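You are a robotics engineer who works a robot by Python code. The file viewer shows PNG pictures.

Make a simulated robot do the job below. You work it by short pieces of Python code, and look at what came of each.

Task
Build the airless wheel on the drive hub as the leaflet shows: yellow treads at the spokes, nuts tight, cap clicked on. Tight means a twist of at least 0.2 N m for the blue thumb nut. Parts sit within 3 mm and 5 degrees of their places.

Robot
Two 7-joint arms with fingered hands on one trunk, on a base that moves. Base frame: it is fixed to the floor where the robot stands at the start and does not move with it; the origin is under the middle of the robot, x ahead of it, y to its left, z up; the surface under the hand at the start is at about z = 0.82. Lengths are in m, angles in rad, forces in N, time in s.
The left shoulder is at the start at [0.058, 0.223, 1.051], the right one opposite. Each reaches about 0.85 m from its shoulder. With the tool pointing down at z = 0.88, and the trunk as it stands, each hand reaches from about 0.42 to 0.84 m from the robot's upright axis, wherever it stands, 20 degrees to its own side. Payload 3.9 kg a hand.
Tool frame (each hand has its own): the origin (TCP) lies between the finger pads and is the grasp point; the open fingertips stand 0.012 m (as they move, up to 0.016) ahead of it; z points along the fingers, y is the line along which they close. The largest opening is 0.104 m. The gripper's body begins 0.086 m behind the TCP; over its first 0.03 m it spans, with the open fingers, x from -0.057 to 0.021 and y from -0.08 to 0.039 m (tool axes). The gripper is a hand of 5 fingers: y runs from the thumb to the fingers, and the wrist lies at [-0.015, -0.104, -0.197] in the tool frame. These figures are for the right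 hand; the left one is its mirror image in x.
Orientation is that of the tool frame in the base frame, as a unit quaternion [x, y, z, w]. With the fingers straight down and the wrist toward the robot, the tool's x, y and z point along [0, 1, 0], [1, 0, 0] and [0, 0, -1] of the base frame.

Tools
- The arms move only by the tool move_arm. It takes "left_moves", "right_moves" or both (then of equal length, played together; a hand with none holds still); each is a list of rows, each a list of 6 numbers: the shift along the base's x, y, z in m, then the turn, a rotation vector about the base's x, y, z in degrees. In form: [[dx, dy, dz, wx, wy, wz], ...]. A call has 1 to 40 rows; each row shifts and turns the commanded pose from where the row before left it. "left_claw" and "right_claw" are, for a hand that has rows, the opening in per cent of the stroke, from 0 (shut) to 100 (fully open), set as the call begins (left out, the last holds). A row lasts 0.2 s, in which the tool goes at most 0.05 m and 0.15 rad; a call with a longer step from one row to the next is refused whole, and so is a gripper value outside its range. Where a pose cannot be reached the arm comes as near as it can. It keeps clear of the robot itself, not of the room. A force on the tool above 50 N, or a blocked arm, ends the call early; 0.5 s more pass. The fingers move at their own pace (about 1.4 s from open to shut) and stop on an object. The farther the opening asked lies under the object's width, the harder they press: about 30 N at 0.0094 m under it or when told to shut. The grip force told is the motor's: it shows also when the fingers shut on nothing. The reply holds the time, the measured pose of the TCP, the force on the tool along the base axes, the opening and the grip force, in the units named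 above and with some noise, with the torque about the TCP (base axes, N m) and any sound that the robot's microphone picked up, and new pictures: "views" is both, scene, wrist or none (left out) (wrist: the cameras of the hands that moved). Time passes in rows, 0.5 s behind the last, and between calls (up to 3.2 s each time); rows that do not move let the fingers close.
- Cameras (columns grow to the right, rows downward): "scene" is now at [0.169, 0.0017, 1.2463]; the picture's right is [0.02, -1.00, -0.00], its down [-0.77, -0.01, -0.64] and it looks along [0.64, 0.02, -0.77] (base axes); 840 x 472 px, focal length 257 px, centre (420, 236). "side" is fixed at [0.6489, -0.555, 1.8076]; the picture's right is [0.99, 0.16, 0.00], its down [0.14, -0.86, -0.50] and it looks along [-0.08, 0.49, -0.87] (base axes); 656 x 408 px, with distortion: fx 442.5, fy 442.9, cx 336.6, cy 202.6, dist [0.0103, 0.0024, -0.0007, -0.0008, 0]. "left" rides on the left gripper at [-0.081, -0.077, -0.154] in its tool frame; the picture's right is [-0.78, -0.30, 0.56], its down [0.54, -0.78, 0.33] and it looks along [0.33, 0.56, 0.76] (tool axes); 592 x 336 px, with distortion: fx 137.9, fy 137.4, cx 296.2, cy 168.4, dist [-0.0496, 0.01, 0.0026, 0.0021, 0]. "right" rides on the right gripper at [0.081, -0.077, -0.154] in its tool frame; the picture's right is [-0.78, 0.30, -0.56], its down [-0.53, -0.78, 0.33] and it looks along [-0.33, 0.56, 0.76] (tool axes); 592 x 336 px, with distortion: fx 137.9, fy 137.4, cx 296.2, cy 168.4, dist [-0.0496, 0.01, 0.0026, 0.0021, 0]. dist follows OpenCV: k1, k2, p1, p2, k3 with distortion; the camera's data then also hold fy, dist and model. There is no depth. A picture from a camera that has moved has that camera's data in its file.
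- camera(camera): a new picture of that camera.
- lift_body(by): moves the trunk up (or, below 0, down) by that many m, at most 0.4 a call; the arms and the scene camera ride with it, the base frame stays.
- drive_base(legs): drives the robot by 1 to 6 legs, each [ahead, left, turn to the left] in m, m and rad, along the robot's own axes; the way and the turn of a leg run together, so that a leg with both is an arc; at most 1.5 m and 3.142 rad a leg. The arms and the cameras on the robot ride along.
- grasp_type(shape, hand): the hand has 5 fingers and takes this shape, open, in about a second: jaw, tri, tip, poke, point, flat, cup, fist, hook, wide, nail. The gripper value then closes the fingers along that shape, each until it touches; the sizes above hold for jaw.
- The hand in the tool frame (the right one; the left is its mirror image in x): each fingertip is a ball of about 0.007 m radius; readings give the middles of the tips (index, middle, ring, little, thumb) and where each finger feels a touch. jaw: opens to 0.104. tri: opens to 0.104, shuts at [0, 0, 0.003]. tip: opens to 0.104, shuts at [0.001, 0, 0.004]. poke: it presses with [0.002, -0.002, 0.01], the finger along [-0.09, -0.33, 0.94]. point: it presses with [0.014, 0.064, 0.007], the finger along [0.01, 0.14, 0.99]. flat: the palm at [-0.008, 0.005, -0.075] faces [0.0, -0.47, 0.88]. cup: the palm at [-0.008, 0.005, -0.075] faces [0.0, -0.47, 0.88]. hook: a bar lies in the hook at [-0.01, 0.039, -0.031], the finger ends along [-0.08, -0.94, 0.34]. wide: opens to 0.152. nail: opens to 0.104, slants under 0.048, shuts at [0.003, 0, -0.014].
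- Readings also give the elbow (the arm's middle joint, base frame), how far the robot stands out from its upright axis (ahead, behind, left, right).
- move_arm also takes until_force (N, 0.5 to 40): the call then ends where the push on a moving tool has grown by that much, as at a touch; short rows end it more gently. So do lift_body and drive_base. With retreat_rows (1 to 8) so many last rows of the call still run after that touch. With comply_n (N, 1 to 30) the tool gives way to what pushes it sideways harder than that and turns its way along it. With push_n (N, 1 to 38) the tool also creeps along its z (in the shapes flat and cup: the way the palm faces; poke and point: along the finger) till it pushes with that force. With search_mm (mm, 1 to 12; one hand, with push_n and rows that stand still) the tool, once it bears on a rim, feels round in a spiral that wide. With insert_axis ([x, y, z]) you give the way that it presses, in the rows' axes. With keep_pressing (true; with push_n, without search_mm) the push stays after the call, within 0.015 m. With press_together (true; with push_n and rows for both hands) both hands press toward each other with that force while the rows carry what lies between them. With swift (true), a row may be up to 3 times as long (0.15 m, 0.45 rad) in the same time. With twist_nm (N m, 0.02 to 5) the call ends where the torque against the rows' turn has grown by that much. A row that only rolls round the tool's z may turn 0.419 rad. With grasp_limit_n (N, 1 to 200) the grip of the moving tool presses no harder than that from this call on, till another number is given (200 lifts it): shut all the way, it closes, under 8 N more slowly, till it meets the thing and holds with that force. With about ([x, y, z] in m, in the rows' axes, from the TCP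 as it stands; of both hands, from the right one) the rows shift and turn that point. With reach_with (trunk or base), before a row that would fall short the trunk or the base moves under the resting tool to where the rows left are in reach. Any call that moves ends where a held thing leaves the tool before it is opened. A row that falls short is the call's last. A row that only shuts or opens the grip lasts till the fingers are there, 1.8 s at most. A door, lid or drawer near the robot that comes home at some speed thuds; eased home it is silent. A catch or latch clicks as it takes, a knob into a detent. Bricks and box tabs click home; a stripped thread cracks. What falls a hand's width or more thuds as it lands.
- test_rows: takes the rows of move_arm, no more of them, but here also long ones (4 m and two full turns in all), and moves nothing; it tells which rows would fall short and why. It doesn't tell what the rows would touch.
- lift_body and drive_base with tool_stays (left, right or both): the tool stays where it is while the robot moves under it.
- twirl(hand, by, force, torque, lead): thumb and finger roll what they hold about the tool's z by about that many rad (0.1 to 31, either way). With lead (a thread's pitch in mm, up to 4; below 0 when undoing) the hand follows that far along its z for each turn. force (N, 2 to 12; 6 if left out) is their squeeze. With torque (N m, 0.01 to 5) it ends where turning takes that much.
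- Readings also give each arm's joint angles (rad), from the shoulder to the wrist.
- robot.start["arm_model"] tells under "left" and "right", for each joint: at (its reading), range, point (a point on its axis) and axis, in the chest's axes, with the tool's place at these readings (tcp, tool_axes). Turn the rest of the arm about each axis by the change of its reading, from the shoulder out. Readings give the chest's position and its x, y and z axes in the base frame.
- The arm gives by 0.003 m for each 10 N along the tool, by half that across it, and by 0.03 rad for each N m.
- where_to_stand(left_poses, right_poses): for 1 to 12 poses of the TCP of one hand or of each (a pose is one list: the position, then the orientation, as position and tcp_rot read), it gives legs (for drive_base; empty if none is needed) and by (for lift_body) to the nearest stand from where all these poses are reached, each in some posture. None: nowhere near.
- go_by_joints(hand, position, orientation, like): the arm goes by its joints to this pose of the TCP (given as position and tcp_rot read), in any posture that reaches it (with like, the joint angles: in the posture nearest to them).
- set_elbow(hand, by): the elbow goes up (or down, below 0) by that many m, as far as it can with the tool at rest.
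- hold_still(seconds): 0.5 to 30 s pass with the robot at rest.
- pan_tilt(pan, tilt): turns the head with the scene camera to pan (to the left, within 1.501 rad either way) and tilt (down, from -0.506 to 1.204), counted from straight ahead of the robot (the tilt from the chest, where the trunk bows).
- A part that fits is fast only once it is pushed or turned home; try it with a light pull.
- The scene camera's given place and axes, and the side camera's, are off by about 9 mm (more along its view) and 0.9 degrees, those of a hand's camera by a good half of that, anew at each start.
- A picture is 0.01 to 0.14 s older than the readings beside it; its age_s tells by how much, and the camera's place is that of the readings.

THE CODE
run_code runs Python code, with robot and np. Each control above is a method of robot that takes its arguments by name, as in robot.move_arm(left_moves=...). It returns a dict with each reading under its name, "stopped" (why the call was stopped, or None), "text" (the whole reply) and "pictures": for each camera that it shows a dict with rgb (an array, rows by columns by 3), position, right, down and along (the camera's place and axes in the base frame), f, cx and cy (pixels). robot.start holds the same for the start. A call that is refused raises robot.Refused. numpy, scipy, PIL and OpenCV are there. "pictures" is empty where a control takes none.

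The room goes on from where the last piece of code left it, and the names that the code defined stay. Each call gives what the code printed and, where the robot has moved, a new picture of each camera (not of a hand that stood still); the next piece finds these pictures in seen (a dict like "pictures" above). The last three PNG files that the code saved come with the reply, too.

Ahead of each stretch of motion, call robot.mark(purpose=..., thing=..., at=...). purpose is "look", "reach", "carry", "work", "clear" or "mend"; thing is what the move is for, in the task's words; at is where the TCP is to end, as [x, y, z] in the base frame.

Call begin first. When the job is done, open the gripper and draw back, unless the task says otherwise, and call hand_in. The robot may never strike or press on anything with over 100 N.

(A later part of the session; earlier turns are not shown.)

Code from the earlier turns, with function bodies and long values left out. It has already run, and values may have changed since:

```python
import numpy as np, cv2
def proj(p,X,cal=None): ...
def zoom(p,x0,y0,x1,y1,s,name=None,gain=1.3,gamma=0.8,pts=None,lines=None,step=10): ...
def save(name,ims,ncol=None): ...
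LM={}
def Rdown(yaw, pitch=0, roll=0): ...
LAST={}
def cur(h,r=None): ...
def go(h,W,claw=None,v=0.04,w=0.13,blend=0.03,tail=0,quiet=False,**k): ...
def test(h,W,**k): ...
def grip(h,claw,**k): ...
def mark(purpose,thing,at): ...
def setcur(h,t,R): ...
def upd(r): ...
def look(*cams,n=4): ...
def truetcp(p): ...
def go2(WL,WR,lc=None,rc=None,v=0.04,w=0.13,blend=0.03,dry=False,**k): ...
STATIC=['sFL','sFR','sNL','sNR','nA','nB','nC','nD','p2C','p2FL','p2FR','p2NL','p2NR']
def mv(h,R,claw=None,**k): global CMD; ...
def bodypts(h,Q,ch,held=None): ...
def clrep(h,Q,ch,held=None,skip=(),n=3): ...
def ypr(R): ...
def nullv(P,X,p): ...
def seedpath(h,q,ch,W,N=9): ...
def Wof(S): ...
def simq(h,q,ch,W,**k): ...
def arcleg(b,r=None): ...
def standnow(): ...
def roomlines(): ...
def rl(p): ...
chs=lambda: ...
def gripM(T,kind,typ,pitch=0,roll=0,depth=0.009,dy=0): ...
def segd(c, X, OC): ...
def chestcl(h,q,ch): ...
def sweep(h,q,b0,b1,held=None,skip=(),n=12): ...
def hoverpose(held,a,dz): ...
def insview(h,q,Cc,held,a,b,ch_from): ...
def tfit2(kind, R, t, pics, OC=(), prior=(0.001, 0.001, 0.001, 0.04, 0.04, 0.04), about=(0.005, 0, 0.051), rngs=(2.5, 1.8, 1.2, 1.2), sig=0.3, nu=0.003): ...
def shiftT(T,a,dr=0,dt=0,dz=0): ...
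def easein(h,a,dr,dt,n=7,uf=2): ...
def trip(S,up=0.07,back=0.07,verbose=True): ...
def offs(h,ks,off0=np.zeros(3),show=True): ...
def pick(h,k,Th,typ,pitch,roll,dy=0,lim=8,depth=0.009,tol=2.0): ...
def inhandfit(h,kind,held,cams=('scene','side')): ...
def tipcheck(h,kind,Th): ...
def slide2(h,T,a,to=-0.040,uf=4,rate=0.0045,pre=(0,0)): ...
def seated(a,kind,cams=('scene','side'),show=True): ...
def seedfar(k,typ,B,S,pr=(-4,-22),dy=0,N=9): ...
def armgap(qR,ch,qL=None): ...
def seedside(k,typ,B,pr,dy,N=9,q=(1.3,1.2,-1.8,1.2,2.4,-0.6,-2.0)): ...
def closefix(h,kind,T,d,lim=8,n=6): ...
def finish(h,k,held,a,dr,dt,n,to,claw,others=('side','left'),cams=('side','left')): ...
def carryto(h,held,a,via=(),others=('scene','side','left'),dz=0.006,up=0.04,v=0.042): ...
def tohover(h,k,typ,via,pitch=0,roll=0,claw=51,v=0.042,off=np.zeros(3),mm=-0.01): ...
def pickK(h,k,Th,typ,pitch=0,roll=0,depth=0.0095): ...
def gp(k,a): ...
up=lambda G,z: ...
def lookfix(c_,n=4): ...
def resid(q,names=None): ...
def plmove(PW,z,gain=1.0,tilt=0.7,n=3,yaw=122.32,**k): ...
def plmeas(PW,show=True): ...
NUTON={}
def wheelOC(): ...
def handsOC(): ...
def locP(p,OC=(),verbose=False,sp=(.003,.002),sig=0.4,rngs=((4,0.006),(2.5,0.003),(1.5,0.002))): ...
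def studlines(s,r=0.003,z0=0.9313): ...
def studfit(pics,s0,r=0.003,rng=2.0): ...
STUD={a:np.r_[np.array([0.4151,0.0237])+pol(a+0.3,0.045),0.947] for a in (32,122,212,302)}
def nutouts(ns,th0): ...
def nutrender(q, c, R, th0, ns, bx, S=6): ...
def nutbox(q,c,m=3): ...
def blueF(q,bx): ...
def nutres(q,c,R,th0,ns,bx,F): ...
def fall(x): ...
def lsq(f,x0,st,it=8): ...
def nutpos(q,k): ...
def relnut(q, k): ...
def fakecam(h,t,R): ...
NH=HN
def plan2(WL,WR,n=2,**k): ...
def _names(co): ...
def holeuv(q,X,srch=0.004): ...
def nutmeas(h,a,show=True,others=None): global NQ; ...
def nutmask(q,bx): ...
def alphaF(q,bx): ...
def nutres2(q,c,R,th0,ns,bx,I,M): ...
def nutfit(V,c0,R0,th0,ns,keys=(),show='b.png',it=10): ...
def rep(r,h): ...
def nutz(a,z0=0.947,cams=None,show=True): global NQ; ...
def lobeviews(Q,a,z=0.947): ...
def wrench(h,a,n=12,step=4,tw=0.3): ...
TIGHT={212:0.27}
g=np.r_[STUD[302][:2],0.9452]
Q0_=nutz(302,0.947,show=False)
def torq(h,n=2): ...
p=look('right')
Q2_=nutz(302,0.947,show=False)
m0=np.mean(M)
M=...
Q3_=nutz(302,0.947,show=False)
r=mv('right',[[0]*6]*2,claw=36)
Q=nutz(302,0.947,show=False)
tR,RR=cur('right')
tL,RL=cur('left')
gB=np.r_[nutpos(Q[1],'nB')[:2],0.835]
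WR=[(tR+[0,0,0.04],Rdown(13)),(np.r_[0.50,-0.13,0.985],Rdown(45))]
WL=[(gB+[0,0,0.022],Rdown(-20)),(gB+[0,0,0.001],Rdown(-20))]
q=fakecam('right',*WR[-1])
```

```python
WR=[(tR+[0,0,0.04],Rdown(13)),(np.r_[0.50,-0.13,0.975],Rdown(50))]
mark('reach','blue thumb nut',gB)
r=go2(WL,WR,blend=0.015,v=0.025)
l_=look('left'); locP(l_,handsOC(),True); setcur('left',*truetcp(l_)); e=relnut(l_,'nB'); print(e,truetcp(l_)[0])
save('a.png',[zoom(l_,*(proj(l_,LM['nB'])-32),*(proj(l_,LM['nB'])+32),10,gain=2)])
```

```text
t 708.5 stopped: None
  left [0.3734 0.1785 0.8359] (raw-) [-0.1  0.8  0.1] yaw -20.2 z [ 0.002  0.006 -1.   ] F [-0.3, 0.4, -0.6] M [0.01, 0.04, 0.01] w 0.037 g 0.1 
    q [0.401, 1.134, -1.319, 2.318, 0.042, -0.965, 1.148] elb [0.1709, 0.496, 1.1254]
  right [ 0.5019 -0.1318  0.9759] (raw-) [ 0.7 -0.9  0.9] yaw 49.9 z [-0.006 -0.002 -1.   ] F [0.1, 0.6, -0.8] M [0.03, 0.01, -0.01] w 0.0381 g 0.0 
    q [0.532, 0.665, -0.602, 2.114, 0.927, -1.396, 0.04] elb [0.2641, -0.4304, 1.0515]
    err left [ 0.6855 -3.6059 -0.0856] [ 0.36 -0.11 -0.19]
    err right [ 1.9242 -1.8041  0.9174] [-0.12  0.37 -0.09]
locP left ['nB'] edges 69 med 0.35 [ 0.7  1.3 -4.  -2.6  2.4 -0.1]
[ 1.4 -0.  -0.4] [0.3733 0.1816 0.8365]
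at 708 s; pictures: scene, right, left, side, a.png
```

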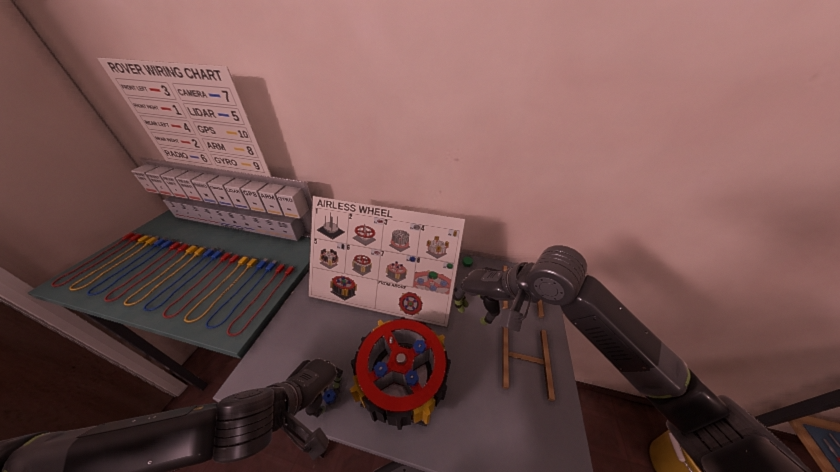

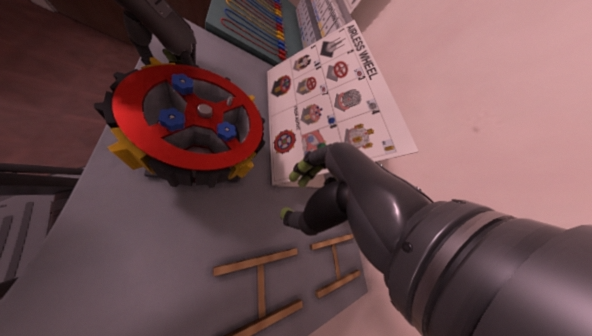

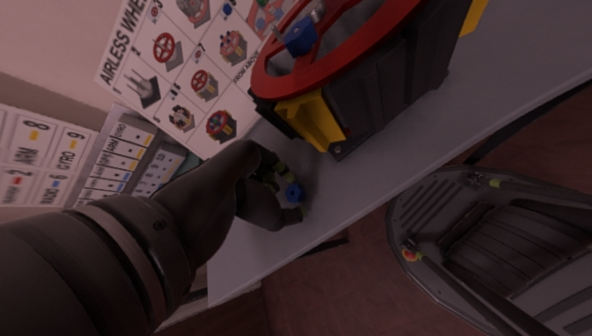

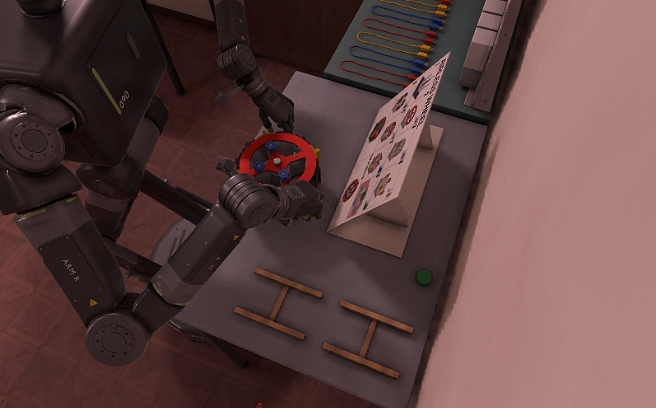

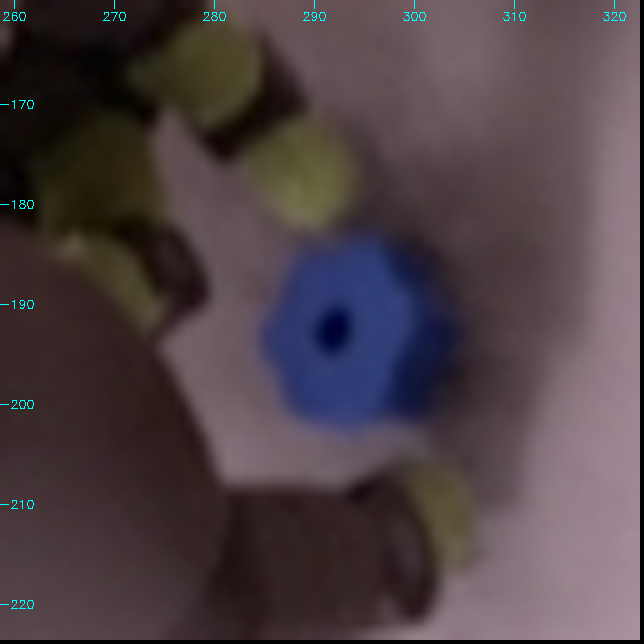

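```python
d=cur('left')[1]@np.array([0.001,0,0.0018])
r=mv('left',[np.r_[d,0,0,0]])
l_=look('left'); locP(l_,handsOC()); e=relnut(l_,'nB'); print(e)
if abs(e[0])<1.6:
    r=grip('left',0,grasp_limit_n=6); STATIC.remove('nB')
    l_=look('left'); locP(l_,handsOC()); e=relnut(l_,'nB'); print(e); NH['left']=e/1000; setcur('left',*truetcp(l_))
    tL,RL=cur('left'); hv=np.r_[STUD[32][:2]-(Rdown(-62)@NH['left'])[:2],0.9675]
    WL=[(tL+[0.004,0.008,0.05],RL),(np.r_[0.425,0.185,0.98],Rdown(-45)),(hv+[-0.002,0.014,0.018],Rdown(-62)),(hv,Rdown(-62))]
    plan2(WL,None,v=0.035); test('left',WL,v=0.035)
save('a.png',[zoom(l_,*(proj(l_,LM['nB'])-32),*(proj(l_,LM['nB'])+32),10,gain=2)])
```

```text
t 709.1 stopped: None
  left [0.373  0.1801 0.8347] (raw-) [0.2 1.2 0.2] yaw -20.1 z [ 0.002  0.006 -1.   ] F [-0.1, 0.4, 1.2] M [0.0, -0.01, 0.01] w 0.037 g 0.0 
    q [0.4, 1.133, -1.319, 2.311, 0.04, -0.96, 1.148] elb [0.175, 0.4965, 1.1265]
[ 0.6 -0.9 -2.1]
t 710.6 stopped: None
  left [0.3727 0.1806 0.8345] (raw-) [0.2 1.2 0.2] yaw -20.1 z [ 0.002  0.007 -1.   ] F [0.2, -0.1, 0.3] M [-0.01, 0.01, -0.01] w 0.0219 g 6.1 
    q [0.4, 1.133, -1.319, 2.309, 0.038, -0.958, 1.148] elb [0.175, 0.4965, 1.1265]
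  * left_mean force [-0.17, 0.2, -0.04]
  * left_touch [[-0.0005, 0.0137, 0.0041], None, None, None, [-0.0011, -0.0111, 0.0031]]
    tips [[-0.0005, 0.0187, 0.004], [0.0092, -0.0038, -0.0519], [0.025, -0.0071, -0.0593], [0.0347, -0.0078, -0.066], [0.0001, -0.0173, 0.003]]
[ 0.   0.9 -2.5]
[0.325 0.26  0.834] ypr [-20.   0.   0.] [ 0.4   1.14 -1.32  2.3   0.05 -0.95  1.15] [(6, 'table', 'thumb2'), (7, 'table', 'index2')]
[0.326 0.262 0.847] ypr [-20.   0.   0.] [ 0.42  1.16 -1.31  2.34  0.09 -0.96  1.14] [(19, 'table', 'thumb2'), (21, 'table', 'index2')]
[0.328 0.266 0.874] ypr [-21.   0.   0.] [ 0.47  1.21 -1.29  2.4   0.17 -0.98  1.1 ] [(24, 'wheel', 'index'), (26, 'wheel', 'index2')]
[0.338 0.27  0.905] ypr [-26.   0.   0.] [ 0.58  1.26 -1.27  2.44  0.36 -0.94  0.96] [(24, 'wheel', 'index'), (26, 'wheel', 'index2')]
[0.351 0.271 0.932] ypr [-33.   0.   0.] [ 0.7   1.29 -1.26  2.43  0.59 -0.89  0.75] [(29, 'wheel', 'index2'), (36, 'wheel', 'index')]
[0.364 0.272 0.959] ypr [-40.   0.   0.] [ 0.82  1.3  -1.24  2.4   0.84 -0.86  0.52] [(35, 'wheel', 'index2'), (58, 'wheel', 'index')]
[0.38  0.259 0.979] ypr [-47.  -0.   0.] [ 0.91  1.24 -1.23  2.36  1.03 -0.9   0.34] [(40, 'wheel', 'index2'), (67, 'wheel', 'thumb2')]
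[0.394 0.229 0.982] ypr [-52.  -0.  -0.] [ 0.95  1.12 -1.23  2.33  1.05 -0.96  0.3 ] [(40, 'wheel', 'index2'), (48, 'wheel', 'thumb2')]
[0.408 0.199 0.984] ypr [-56.  -0.  -0.] [ 0.99  1.   -1.24  2.28  1.07 -1.01  0.27] [(27, 'wheel', 'index2'), (41, 'wheel', 'thumb2')]
[0.421 0.171 0.983] ypr [-60.  -0.  -0.] [ 1.01  0.9  -1.26  2.23  1.08 -1.04  0.24] [(21, 'wheel', 'index2'), (33, 'wheel', 'thumb2')]
[0.428 0.153 0.974] ypr [-62.  -0.  -0.] [ 1.01  0.83 -1.28  2.19  1.05 -1.04  0.23] [(12, 'wheel', 'index2'), (16, 'wheel', 'thumb2')]
[0.431 0.146 0.968] ypr [-62.  -0.  -0.] [ 1.    0.8  -1.29  2.17  1.03 -1.04  0.23] [(6, 'wheel', 'index2'), (7, 'wheel', 'thumb2')]
chest 0.049
hand gap [0.285 0.281 0.275 0.275 0.261 0.246 0.234 0.211 0.211 0.177 0.144 0.114 0.114 0.096 0.089]
every row is in reach
left fingertips at the last pose, as now bent (base frame): [[0.46, 0.031, 0.964], [0.457, 0.055, 1.02], [0.47, 0.065, 1.028], [0.478, 0.07, 1.034], [0.443, 0.062, 0.965]]
at 711 s; pictures: scene, left, side, a.png
```

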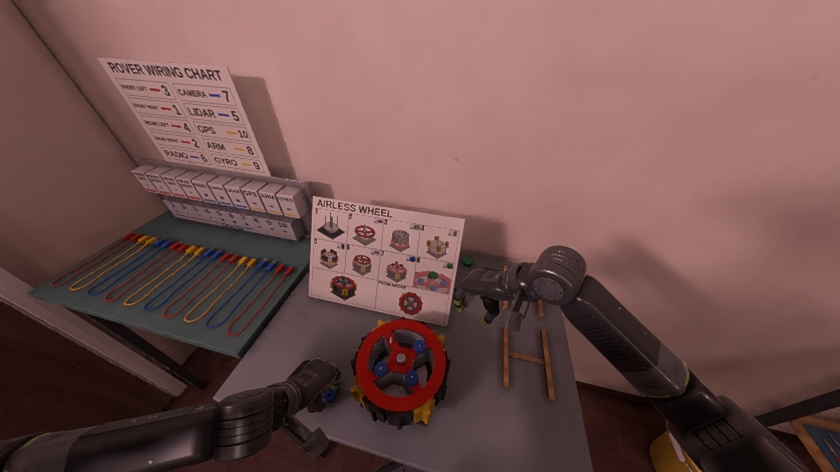

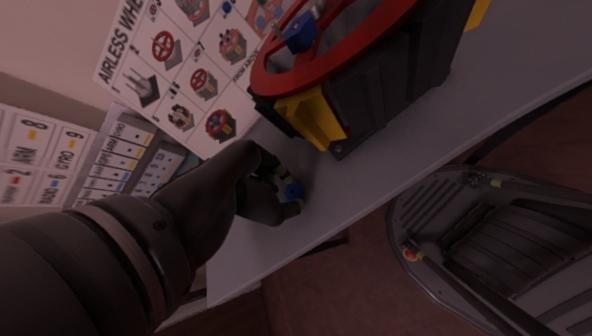

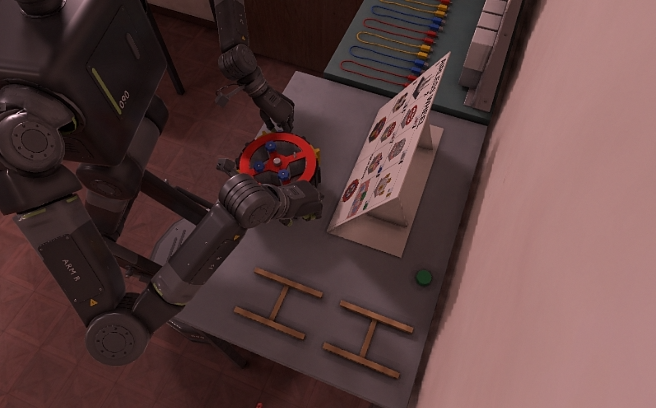

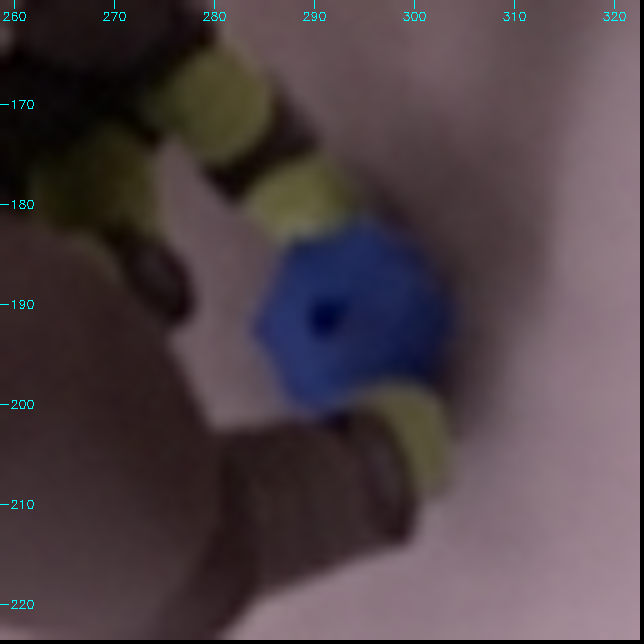

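```python
WL=[(tL+[0.012,0.008,0.045],RL),(np.r_[0.435,0.185,0.98],Rdown(-45)),(hv+[-0.002,0.014,0.018],Rdown(-62)),(hv,Rdown(-62))]
mark('carry','blue thumb nut',hv)
r=go('left',WL,v=0.035)
X=nutmeas('left',32)
```

```text
t 713.5 stopped: None
  left [0.4504 0.0471 0.9675] (raw-) [ 0.7  0.3 -0.7] yaw -61.7 z [-0.     0.006 -1.   ] F [-0.7, -0.6, -0.6] M [-0.01, -0.02, 0.0] w 0.0218 g 5.3 
    q [0.99, 0.798, -1.286, 2.183, 1.007, -1.051, 0.25] elb [0.3131, 0.4293, 1.1429]
  * left_touch [[0.0005, 0.0142, 0.004], None, None, None, [-0.0007, -0.0108, 0.0028]]
    err mm [-2.3306 -1.4063  0.0175] deg [0.37 0.01 0.33] rows 11
locP left [] edges 152 med 0.43 [ 4.5 -1.9 -5.6 -0.1  3.   0.5]
own  [-1.05 -0.27 21.92] score 0.96 in hand [ 0.1  1.8 -2.5] ypr [-61.5   0.   -0. ]
  right [-0.9   1.22 21.92] 0.96 tri [-1.47 -0.05 22.86]
  scene [-0.77 -0.1  21.92] 0.95 tri [-0.95 -0.19 22.01]
at 713 s; pictures: scene, left, side, a.png
```

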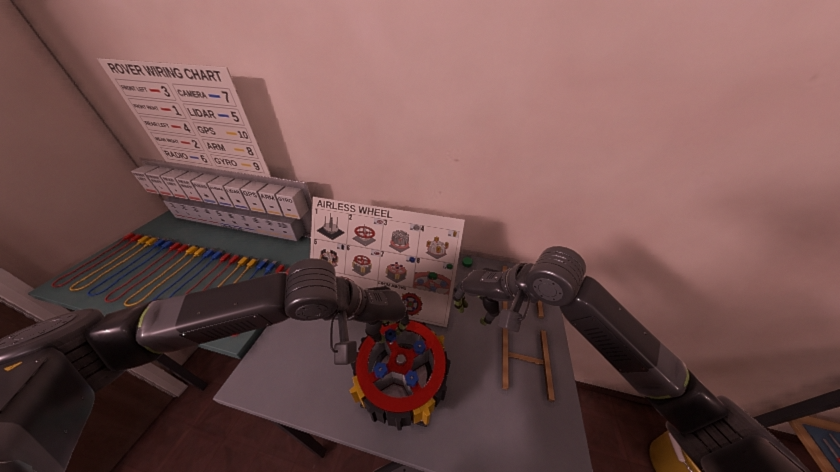

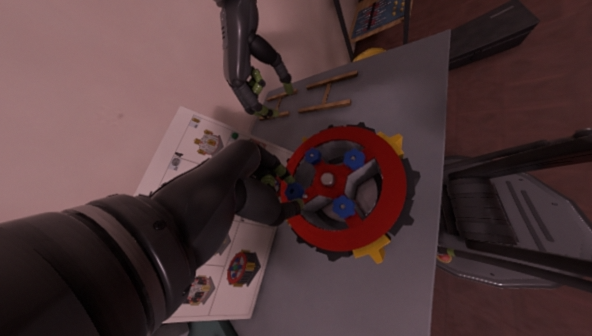

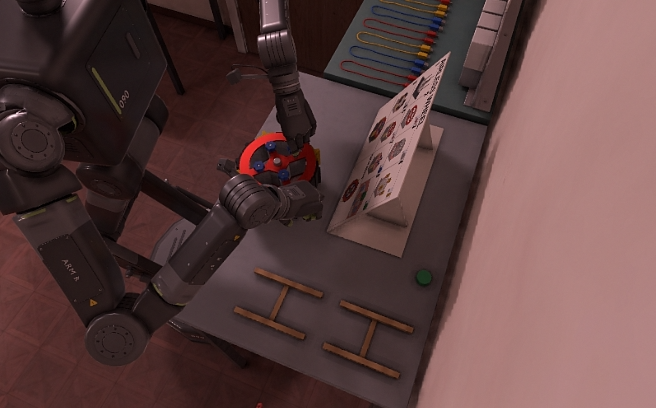

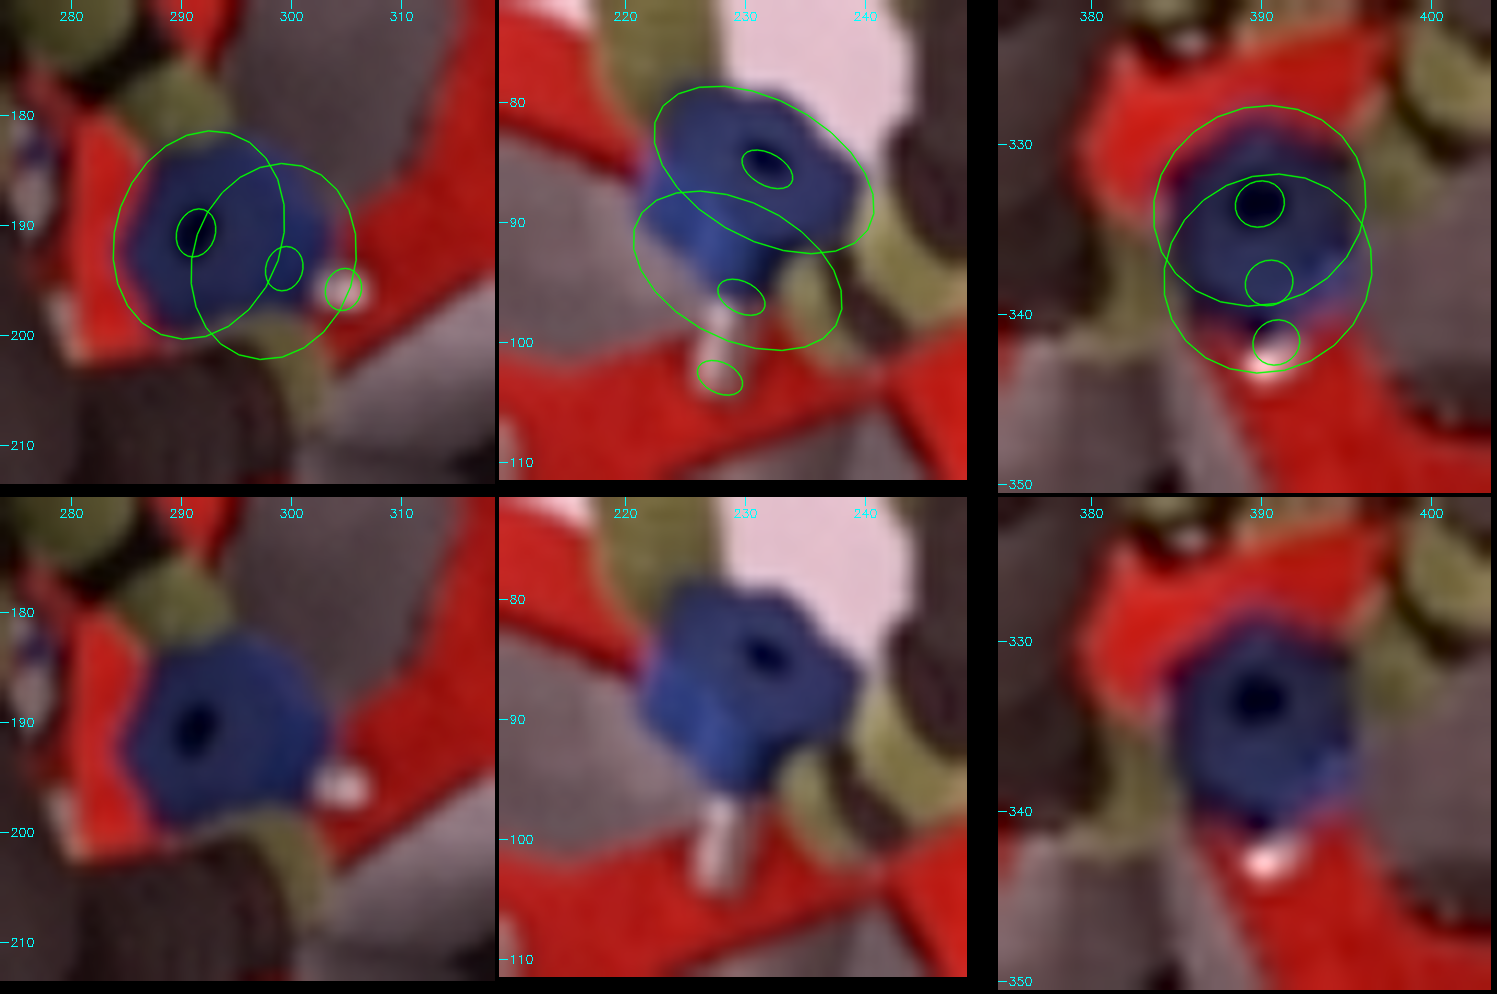

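```python
mark('work','blue thumb nut',np.r_[STUD[32][:2],0.948])
r=mv('left',[[0.0003,0.0,-0.002,0,0,0]]*2,until_force=2)
X=nutmeas('left',32,show=False); e=X-STUD[32]
if np.abs(e[:2]).max()<0.0012:
    r=mv('left',[[-e[0]*0.7,-e[1]*0.7,-0.0005,0,0,0]]+[[0,0,-0.001,0,0,0]]*3+[[0,0,-0.0015,0,0,0]]*5+[[0,0,-0.001,0,0,0]]*5,until_force=3)
    X=nutmeas('left',32)
```

```text
t 714.8 stopped: None
  left [0.4519 0.0473 0.9651] (raw-) [-0.1  0.1 -0. ] yaw -62.2 z [-0.     0.006 -1.   ] F [-0.5, 0.3, -0.7] M [0.0, 0.0, 0.0] w 0.0219 g 5.7 
    q [0.986, 0.798, -1.29, 2.175, 1.012, -1.042, 0.234] elb [0.3138, 0.4289, 1.1447]
  * left_touch [[0.0, 0.0132, 0.004], None, None, None, [0.0002, -0.0107, 0.0029]]
locP left [] edges 152 med 0.40 [ 6.1 -1.9 -5.6  1.2  3.3  0.6]
own  [-0.82  0.31 18.79] score 0.96 in hand [ 0.1  1.  -2.5] ypr [-62.2   0.1  -0.1]
  right [-1.07  1.53 18.79] 0.95 tri [-1.42  0.51 19.66]
  scene [-0.41  0.03 18.79] 0.86 tri [ 0.07  0.11 17.72]
t 717.8 stopped: None
  left [0.4517 0.0465 0.9487] (raw-) [ 1.2  0.5 -0.9] yaw -62.3 z [-0.     0.006 -1.   ] F [0.0, 0.1, -0.5] M [-0.01, -0.01, -0.01] w 0.0216 g 6.3 
    q [0.955, 0.792, -1.304, 2.15, 0.977, -1.012, 0.22] elb [0.3111, 0.43, 1.136]
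  * left_touch [[-0.0006, 0.0139, 0.0041], None, None, None, [0.0001, -0.0108, 0.0027]]
locP left [] edges 137 med 0.39 [ 8.5 -1.8 -3.1  0.   3.8  0.8]
own  [ 0.48 -0.33  2.76] score 0.95 in hand [ 0.4  1.1 -2.5] ypr [-62.4   0.2   0. ]
  right [0.05 1.72 2.76] 0.94 tri [-0.56  0.02  4.32]
  scene [1.87 0.94 2.76] 0.77 tri [0.44 0.3  4.  ]
at 718 s; pictures: scene, left, side, a.png
```

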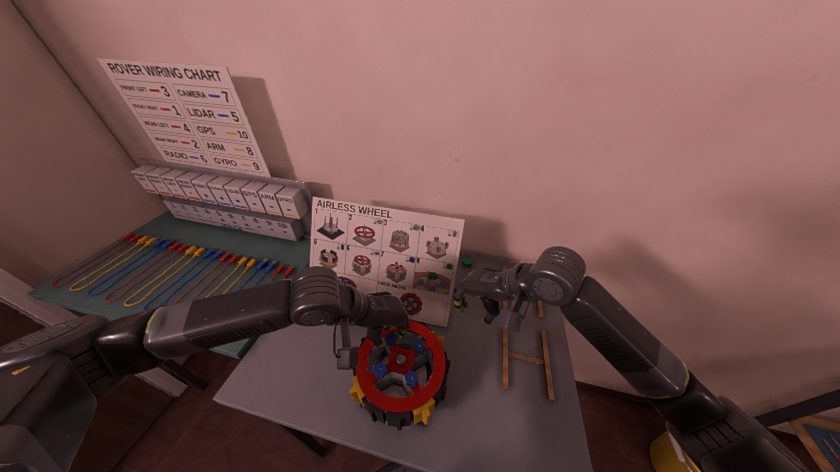

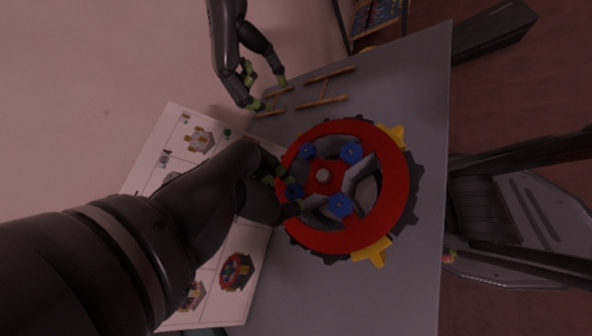

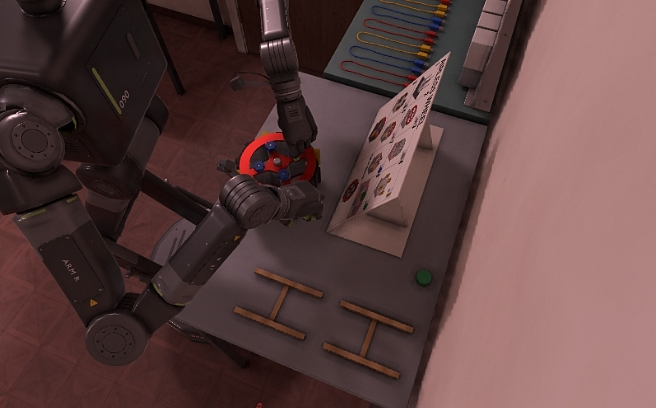

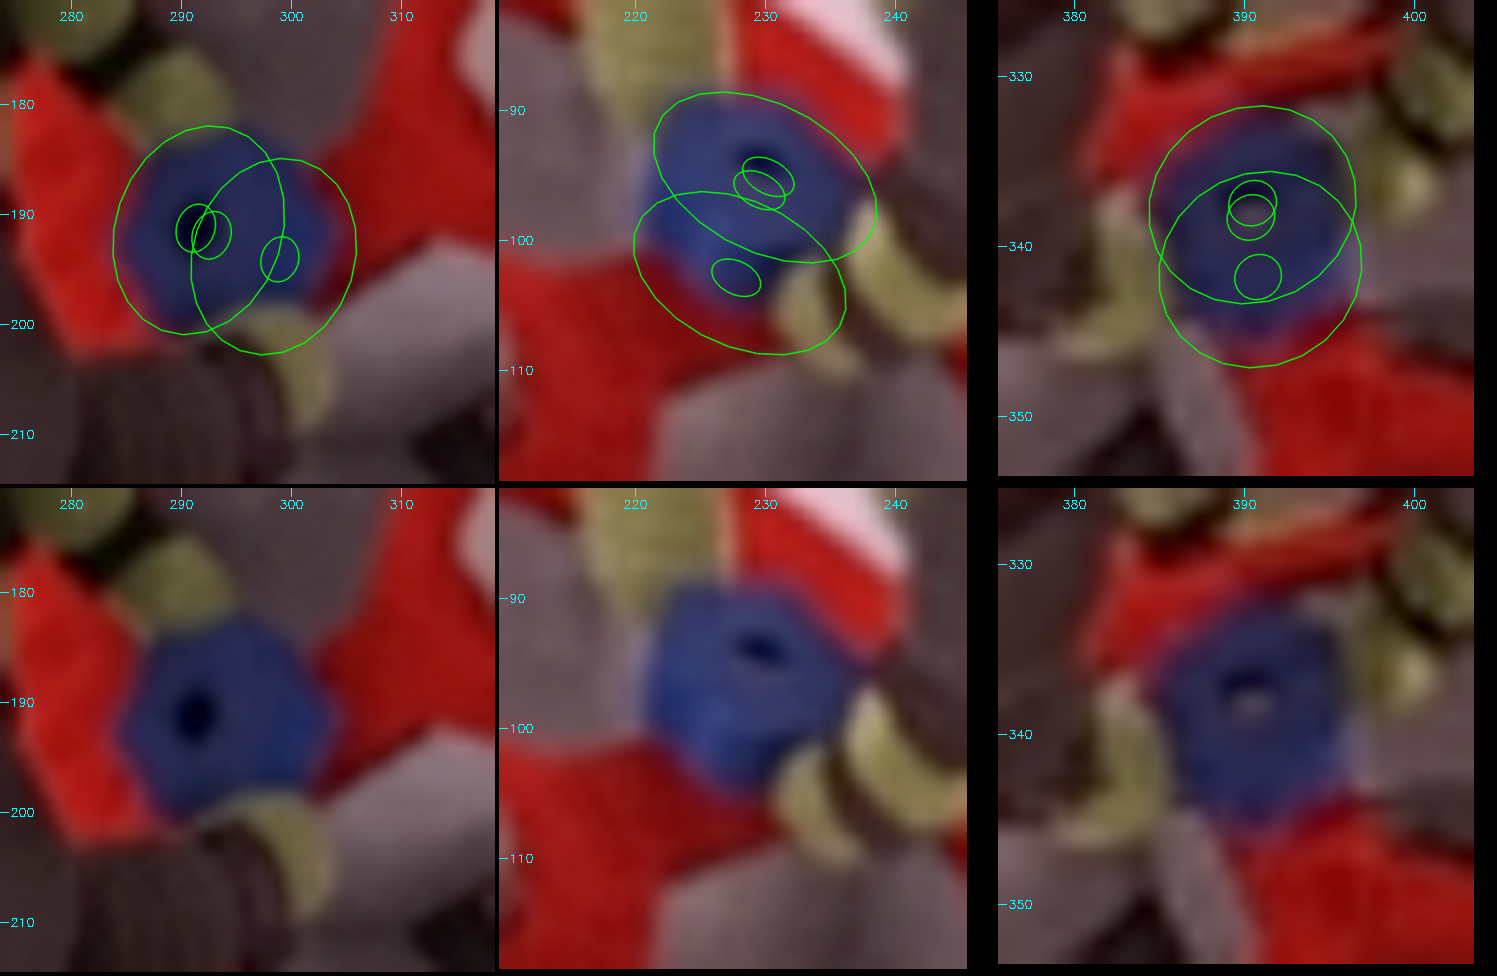

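```python
mark('work','blue thumb nut',np.r_[STUD[32][:2],0.9445])
r=upd(robot.twirl(hand='left',by=20,force=6,torque=0.06,lead=0.9)); rep(r,'left')
Q=nutz(32,0.947); print((cur('left')[0]-STUD[32])*1000)
```

```text
stopped the twist at the wrist rose to the torque asked for
t: 773.2
left_position: [0.4516, 0.0454, 0.9454]
left_tcp_rot: [0.971, 0.239, 0.001, -0.003]
left_contact_force: [0.7, -0.1, 0.2]
left_moment: [0.01, -0.01, -0.02]
left_gripper_width: 0.0253
left_grip_force: 0.0
left_shape: tip
left_fingertips: [[-0.0094, 0.0196, 0.004], [0.0078, -0.0025, -0.0503], [0.0248, -0.0064, -0.0588], [0.0366, -0.0071, -0.0647], [0.0088, -0.0188, 0.0035]]
left_joint angles: [0.949, 0.789, -1.307, 2.149, 0.972, -1.011, 0.222]
left_elbow: [0.3115, 0.4286, 1.1326]
fingers rolled: 18.169
strokes: 28
stopped: the twist at the wrist rose to the torque asked for
[-1.0534 -0.6321 -1.2799]
at 773 s; pictures: scene, left, side, a.png
```

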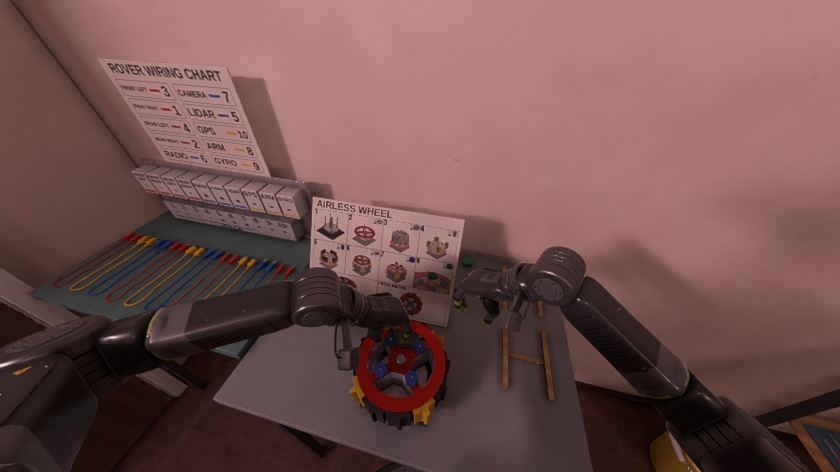

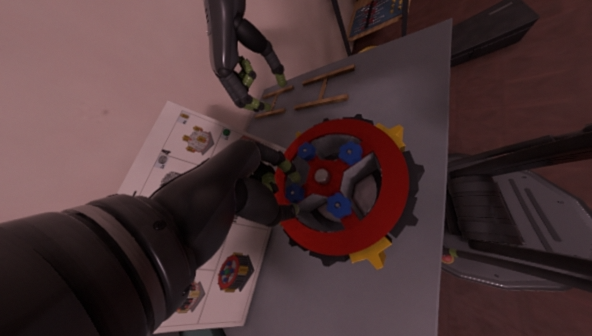

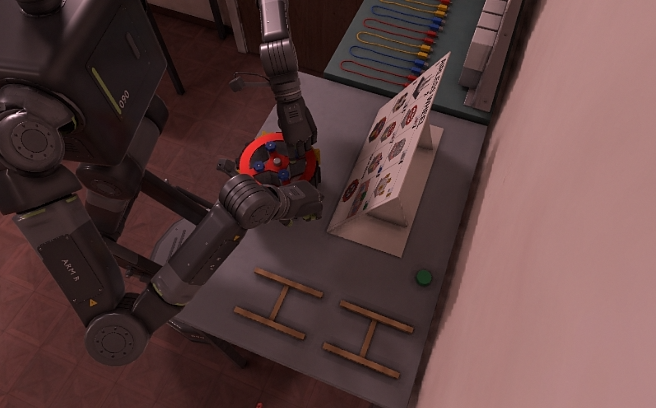

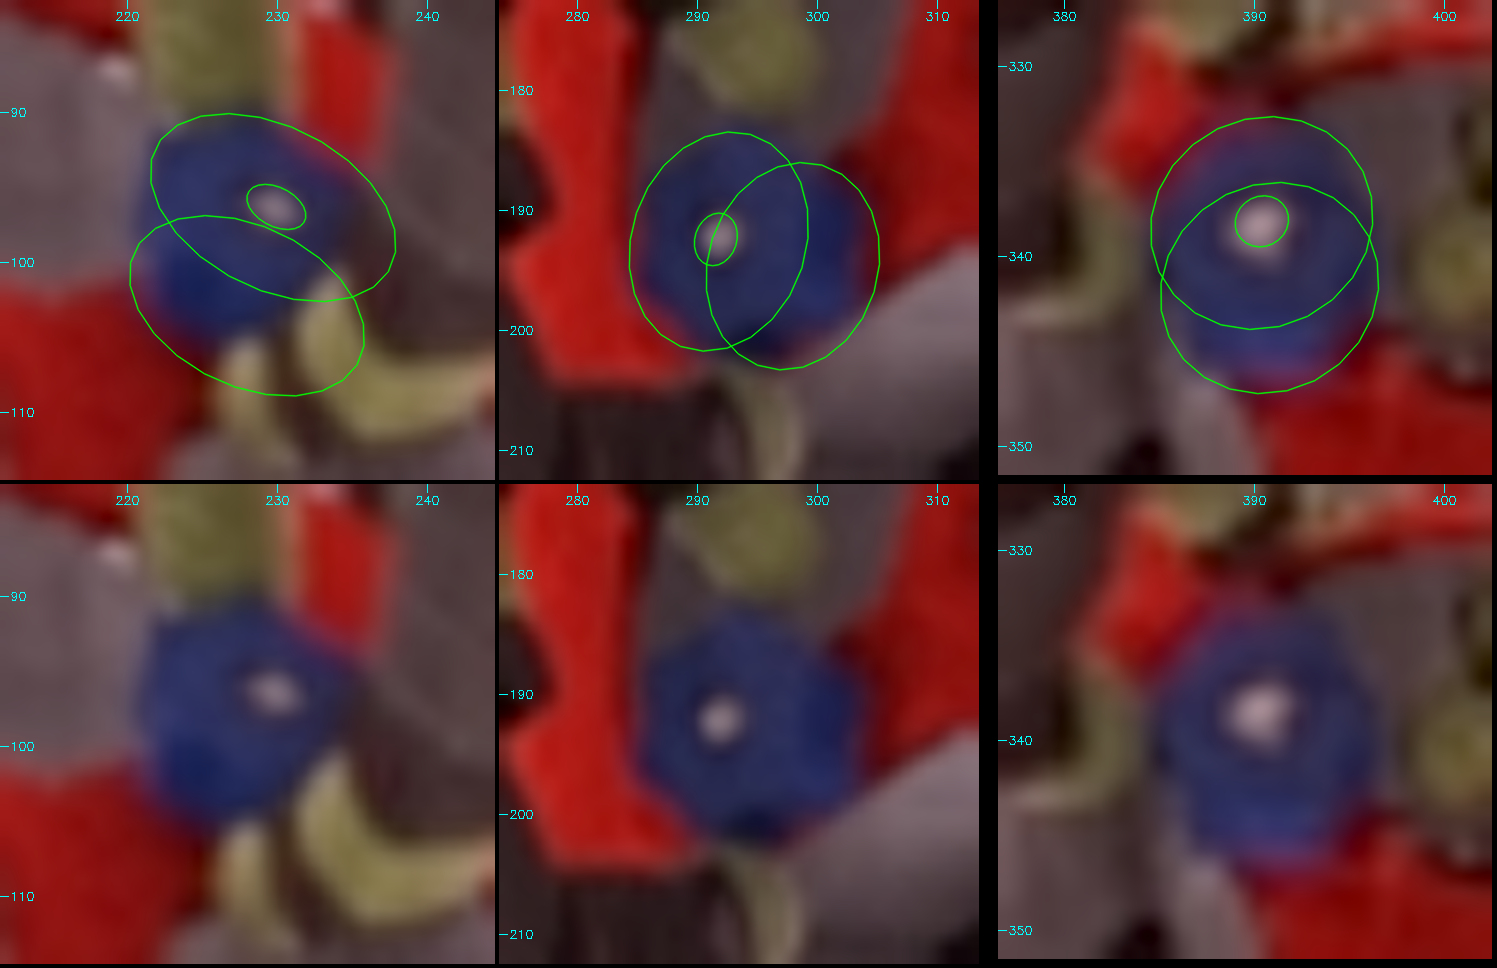

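```python
NUTON[32]=0.947
tL,RL=cur('left'); g=np.r_[STUD[122][:2],0.9452]; hv=np.r_[STUD[122][:2],0.972]
WL=[(tL+[0,0,0.028],RL),(hv,Rdown(-95))]
plan2(WL+[(g,Rdown(-98)),(g,Rdown(-140))],None,n=1)
mark('reach','blue thumb nut',g)
r=go('left',WL,claw=35,v=0.02,blend=0.008)
r=upd(robot.grasp_type(shape='tri',hand='left'))
l_=look('left'); locP(l_,handsOC()); setcur('left',*truetcp(l_))
r=go('left',[(g+[0,0,0.02],Rdown(-97)),(g,Rdown(-98))],claw=35,v=0.0045,blend=0.004); print(r['left_fingertips'])
Q0_=nutz(122,0.947,show=False); print((cur('left')[0]-g)*1000)
save('a.png',lobeviews(Q0_,122),3)
```

```text
[0.431 0.145 0.946] ypr [-62.   0.   0.] [ 0.95  0.79 -1.31  2.14  0.98 -1.    0.21] [(-8, 'wheel', 'index2')]
[0.43  0.145 0.961] ypr [-63.   0.   0.] [ 0.98  0.8  -1.29  2.16  1.02 -1.02  0.21] [(-1, 'wheel', 'index2')]
[0.419 0.145 0.973] ypr [-68.   0.   0.] [ 1.01  0.82 -1.29  2.18  1.12 -1.02  0.1 ] [(11, 'wheel', 'index2')]
[0.405 0.145 0.973] ypr [-76.   0.   0.] [ 1.03  0.84 -1.31  2.18  1.23 -1.   -0.06] [(11, 'wheel', 'index2')]
[0.391 0.145 0.973] ypr [-83.   0.   0.] [ 1.04  0.86 -1.32  2.19  1.33 -1.   -0.22] [(11, 'wheel', 'index2')]
[0.377 0.145 0.972] ypr [-90.  -0.   0.] [ 1.04  0.86 -1.33  2.19  1.42 -1.01 -0.37] [(10, 'wheel', 'index2')]
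[0.368 0.146 0.956] ypr [-97.   0.   0.] [ 1.03  0.85 -1.36  2.15  1.48 -1.02 -0.54] [(-6, 'wheel', 'index2')]
[0.368 0.146 0.945] ypr [-105.    0.   -0.] [ 1.03  0.82 -1.37  2.09  1.56 -1.05 -0.72] [(-17, 'wheel', 'index2')]
[0.368 0.146 0.945] ypr [-112.    0.   -0.] [ 1.04  0.79 -1.38  2.04  1.63 -1.11 -0.86] [(-17, 'wheel', 'index2')]
[0.368 0.146 0.945] ypr [-119.    0.   -0.] [ 1.06  0.76 -1.38  2.    1.7  -1.17 -0.99] [(-17, 'wheel', 'index2')]
[0.368 0.146 0.945] ypr [-126.    0.   -0.] [ 1.08  0.72 -1.39  1.96  1.74 -1.24 -1.11] [(-13, 'wheel', 'index2')]
[0.368 0.146 0.945] ypr [-133.    0.   -0.] [ 1.09  0.68 -1.4   1.92  1.78 -1.31 -1.21] [(-10, 'wheel', 'index2')]
[0.368 0.146 0.945] ypr [-138.    0.   -0.] [ 1.1   0.66 -1.4   1.89  1.8  -1.35 -1.28] [(-7, 'wheel', 'index2')]
[0.368 0.146 0.945] ypr [-140.    0.   -0.] [ 1.11  0.65 -1.41  1.88  1.81 -1.37 -1.31] [(-6, 'wheel', 'index2')]
chest 0.091
hand gap [0.091 0.089 0.097 0.112 0.128 0.139 0.142 0.142 0.14  0.139 0.138 0.139 0.14  0.141 0.141]
t 775.2 stopped: None
  left [0.3912 0.0634 0.9733] (raw-) [ 0.3  1.  -1.3] yaw -94.8 z [ 0.004  0.002 -1.   ] F [0.0, -0.1, 0.2] M [0.02, 0.03, 0.02] w 0.0342 g 0.1 
    q [1.049, 0.874, -1.335, 2.199, 1.468, -1.03, -0.457] elb [0.3097, 0.4491, 1.1643]
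    err mm [0.1953 1.7063 1.3476] deg [ 0.09 -0.26  0.22] rows 8
t 778.6 stopped: None
  left [0.3883 0.0596 0.9457] (raw-) [ 0.5 -0.3 -0.4] yaw -98.0 z [-0.004  0.002 -1.   ] F [0.2, 0.5, 0.4] M [0.01, -0.01, 0.0] w 0.0367 g 0.1 
    q [1.002, 0.85, -1.367, 2.147, 1.463, -1.011, -0.559] elb [0.3069, 0.4412, 1.1493]
    err mm [-2.7988 -2.1576  0.4957] deg [ 0.14  0.24 -0.03] rows 8
[[-0.0089, 0.0258, 0.0035], [0.0093, 0.0245, 0.0043], [0.025, -0.007, -0.0553], [0.0361, -0.0077, -0.0619], [-0.0002, -0.0257, 0.0033]]
[-2.0286 -0.5135 -0.9521]
at 779 s; pictures: scene, left, side, a.png
```

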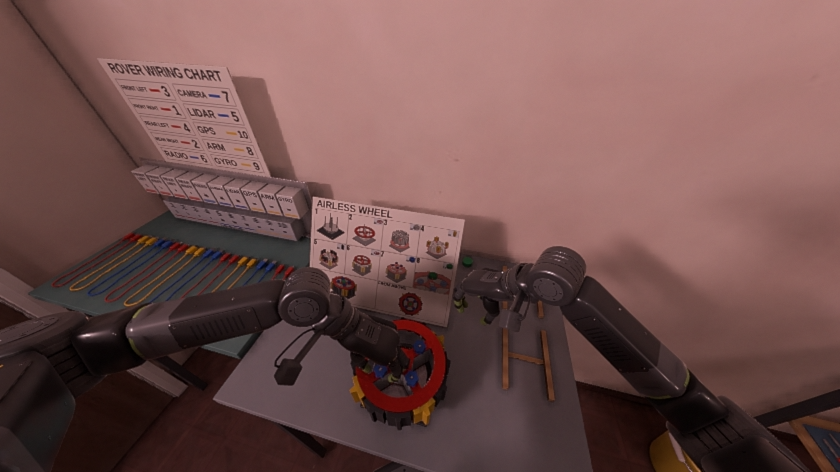

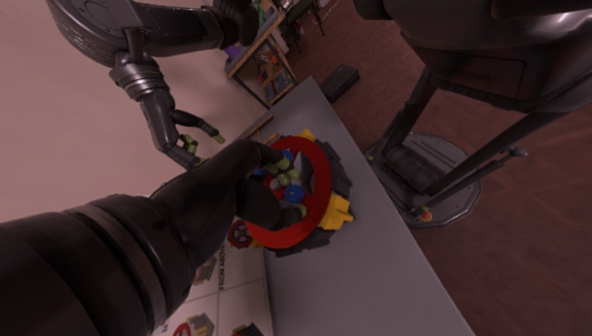

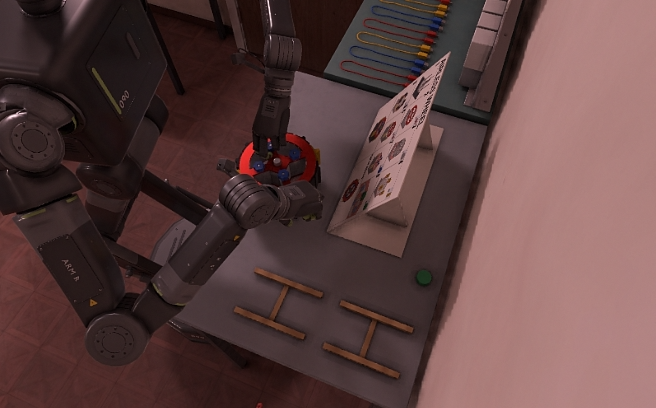

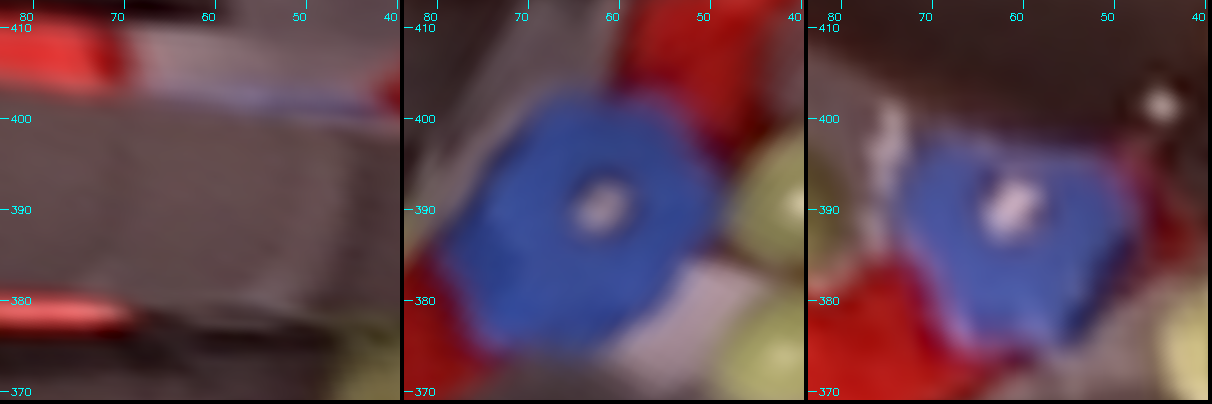

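```python
mark('work','blue thumb nut',g)
r=mv('left',[[0.0016,0.0,0.0005,0,0,0]]+[[0]*6]*4,claw=0,grasp_limit_n=28)
l_=look('left'); locP(l_,handsOC()); setcur('left',*truetcp(l_)); print((cur('left')[0]-g)*1000)
r=wrench('left',122,n=9,step=3.3,tw=0.26); M=torq('left',2)
Q2_=nutz(122,0.947,show=False); print((cur('left')[0]-g)*1000)
save('a.png',lobeviews(Q0_,122)+lobeviews(Q2_,122),3)
```

```text
t 780.2 stopped: None
  left [0.3882 0.061  0.946 ] (raw-) [ 0.5  0.2 -0. ] yaw -98.1 z [-0.005  0.002 -1.   ] F [-1.7, 1.7, 0.6] M [-0.04, -0.02, 0.09] w 0.0205 g 18.9 
    q [1.004, 0.85, -1.365, 2.147, 1.464, -1.012, -0.559] elb [0.3039, 0.4419, 1.1481]
  * left_mean force [-0.3, -0.1, 0.36]
  * left_touch [[-0.0061, 0.011, 0.0032], [0.0068, 0.0136, 0.0028], None, None, [0.0012, -0.0122, 0.0012]]
[-1.4933  0.166   0.5257]
t 782.8 stopped: None
  left [0.3906 0.0622 0.946 ] (raw-) [ 0.5 -0.3 -0.8] yaw -127.6 z [-0.001 -0.001 -1.   ] F [-2.2, 0.4, 0.4] M [-0.04, 0.0, 0.19] w 0.017 g 27.8 
    q [1.082, 0.719, -1.388, 1.962, 1.754, -1.257, -1.121] elb [0.3398, 0.4088, 1.1531]
  * left_touch [[-0.0071, 0.0107, 0.0034], [0.0071, 0.0115, 0.0052], None, None, [-0.002, -0.011, 0.0023]]
turned -29.5 [-0.0087, 0.015, 0.0035] [-0.0024, -0.0148, 0.0019] None
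Mz [0.19, 0.19, 0.16] F [-2.9, -0.3, 0.3] tips [[-0.0065, 0.0162, 0.0034], [0.0101, 0.016, 0.0033], [-0.0012, -0.0157, 0.0024]]
[-0.4944  1.0087  0.2823]
at 784 s; pictures: scene, left, side, a.png
```

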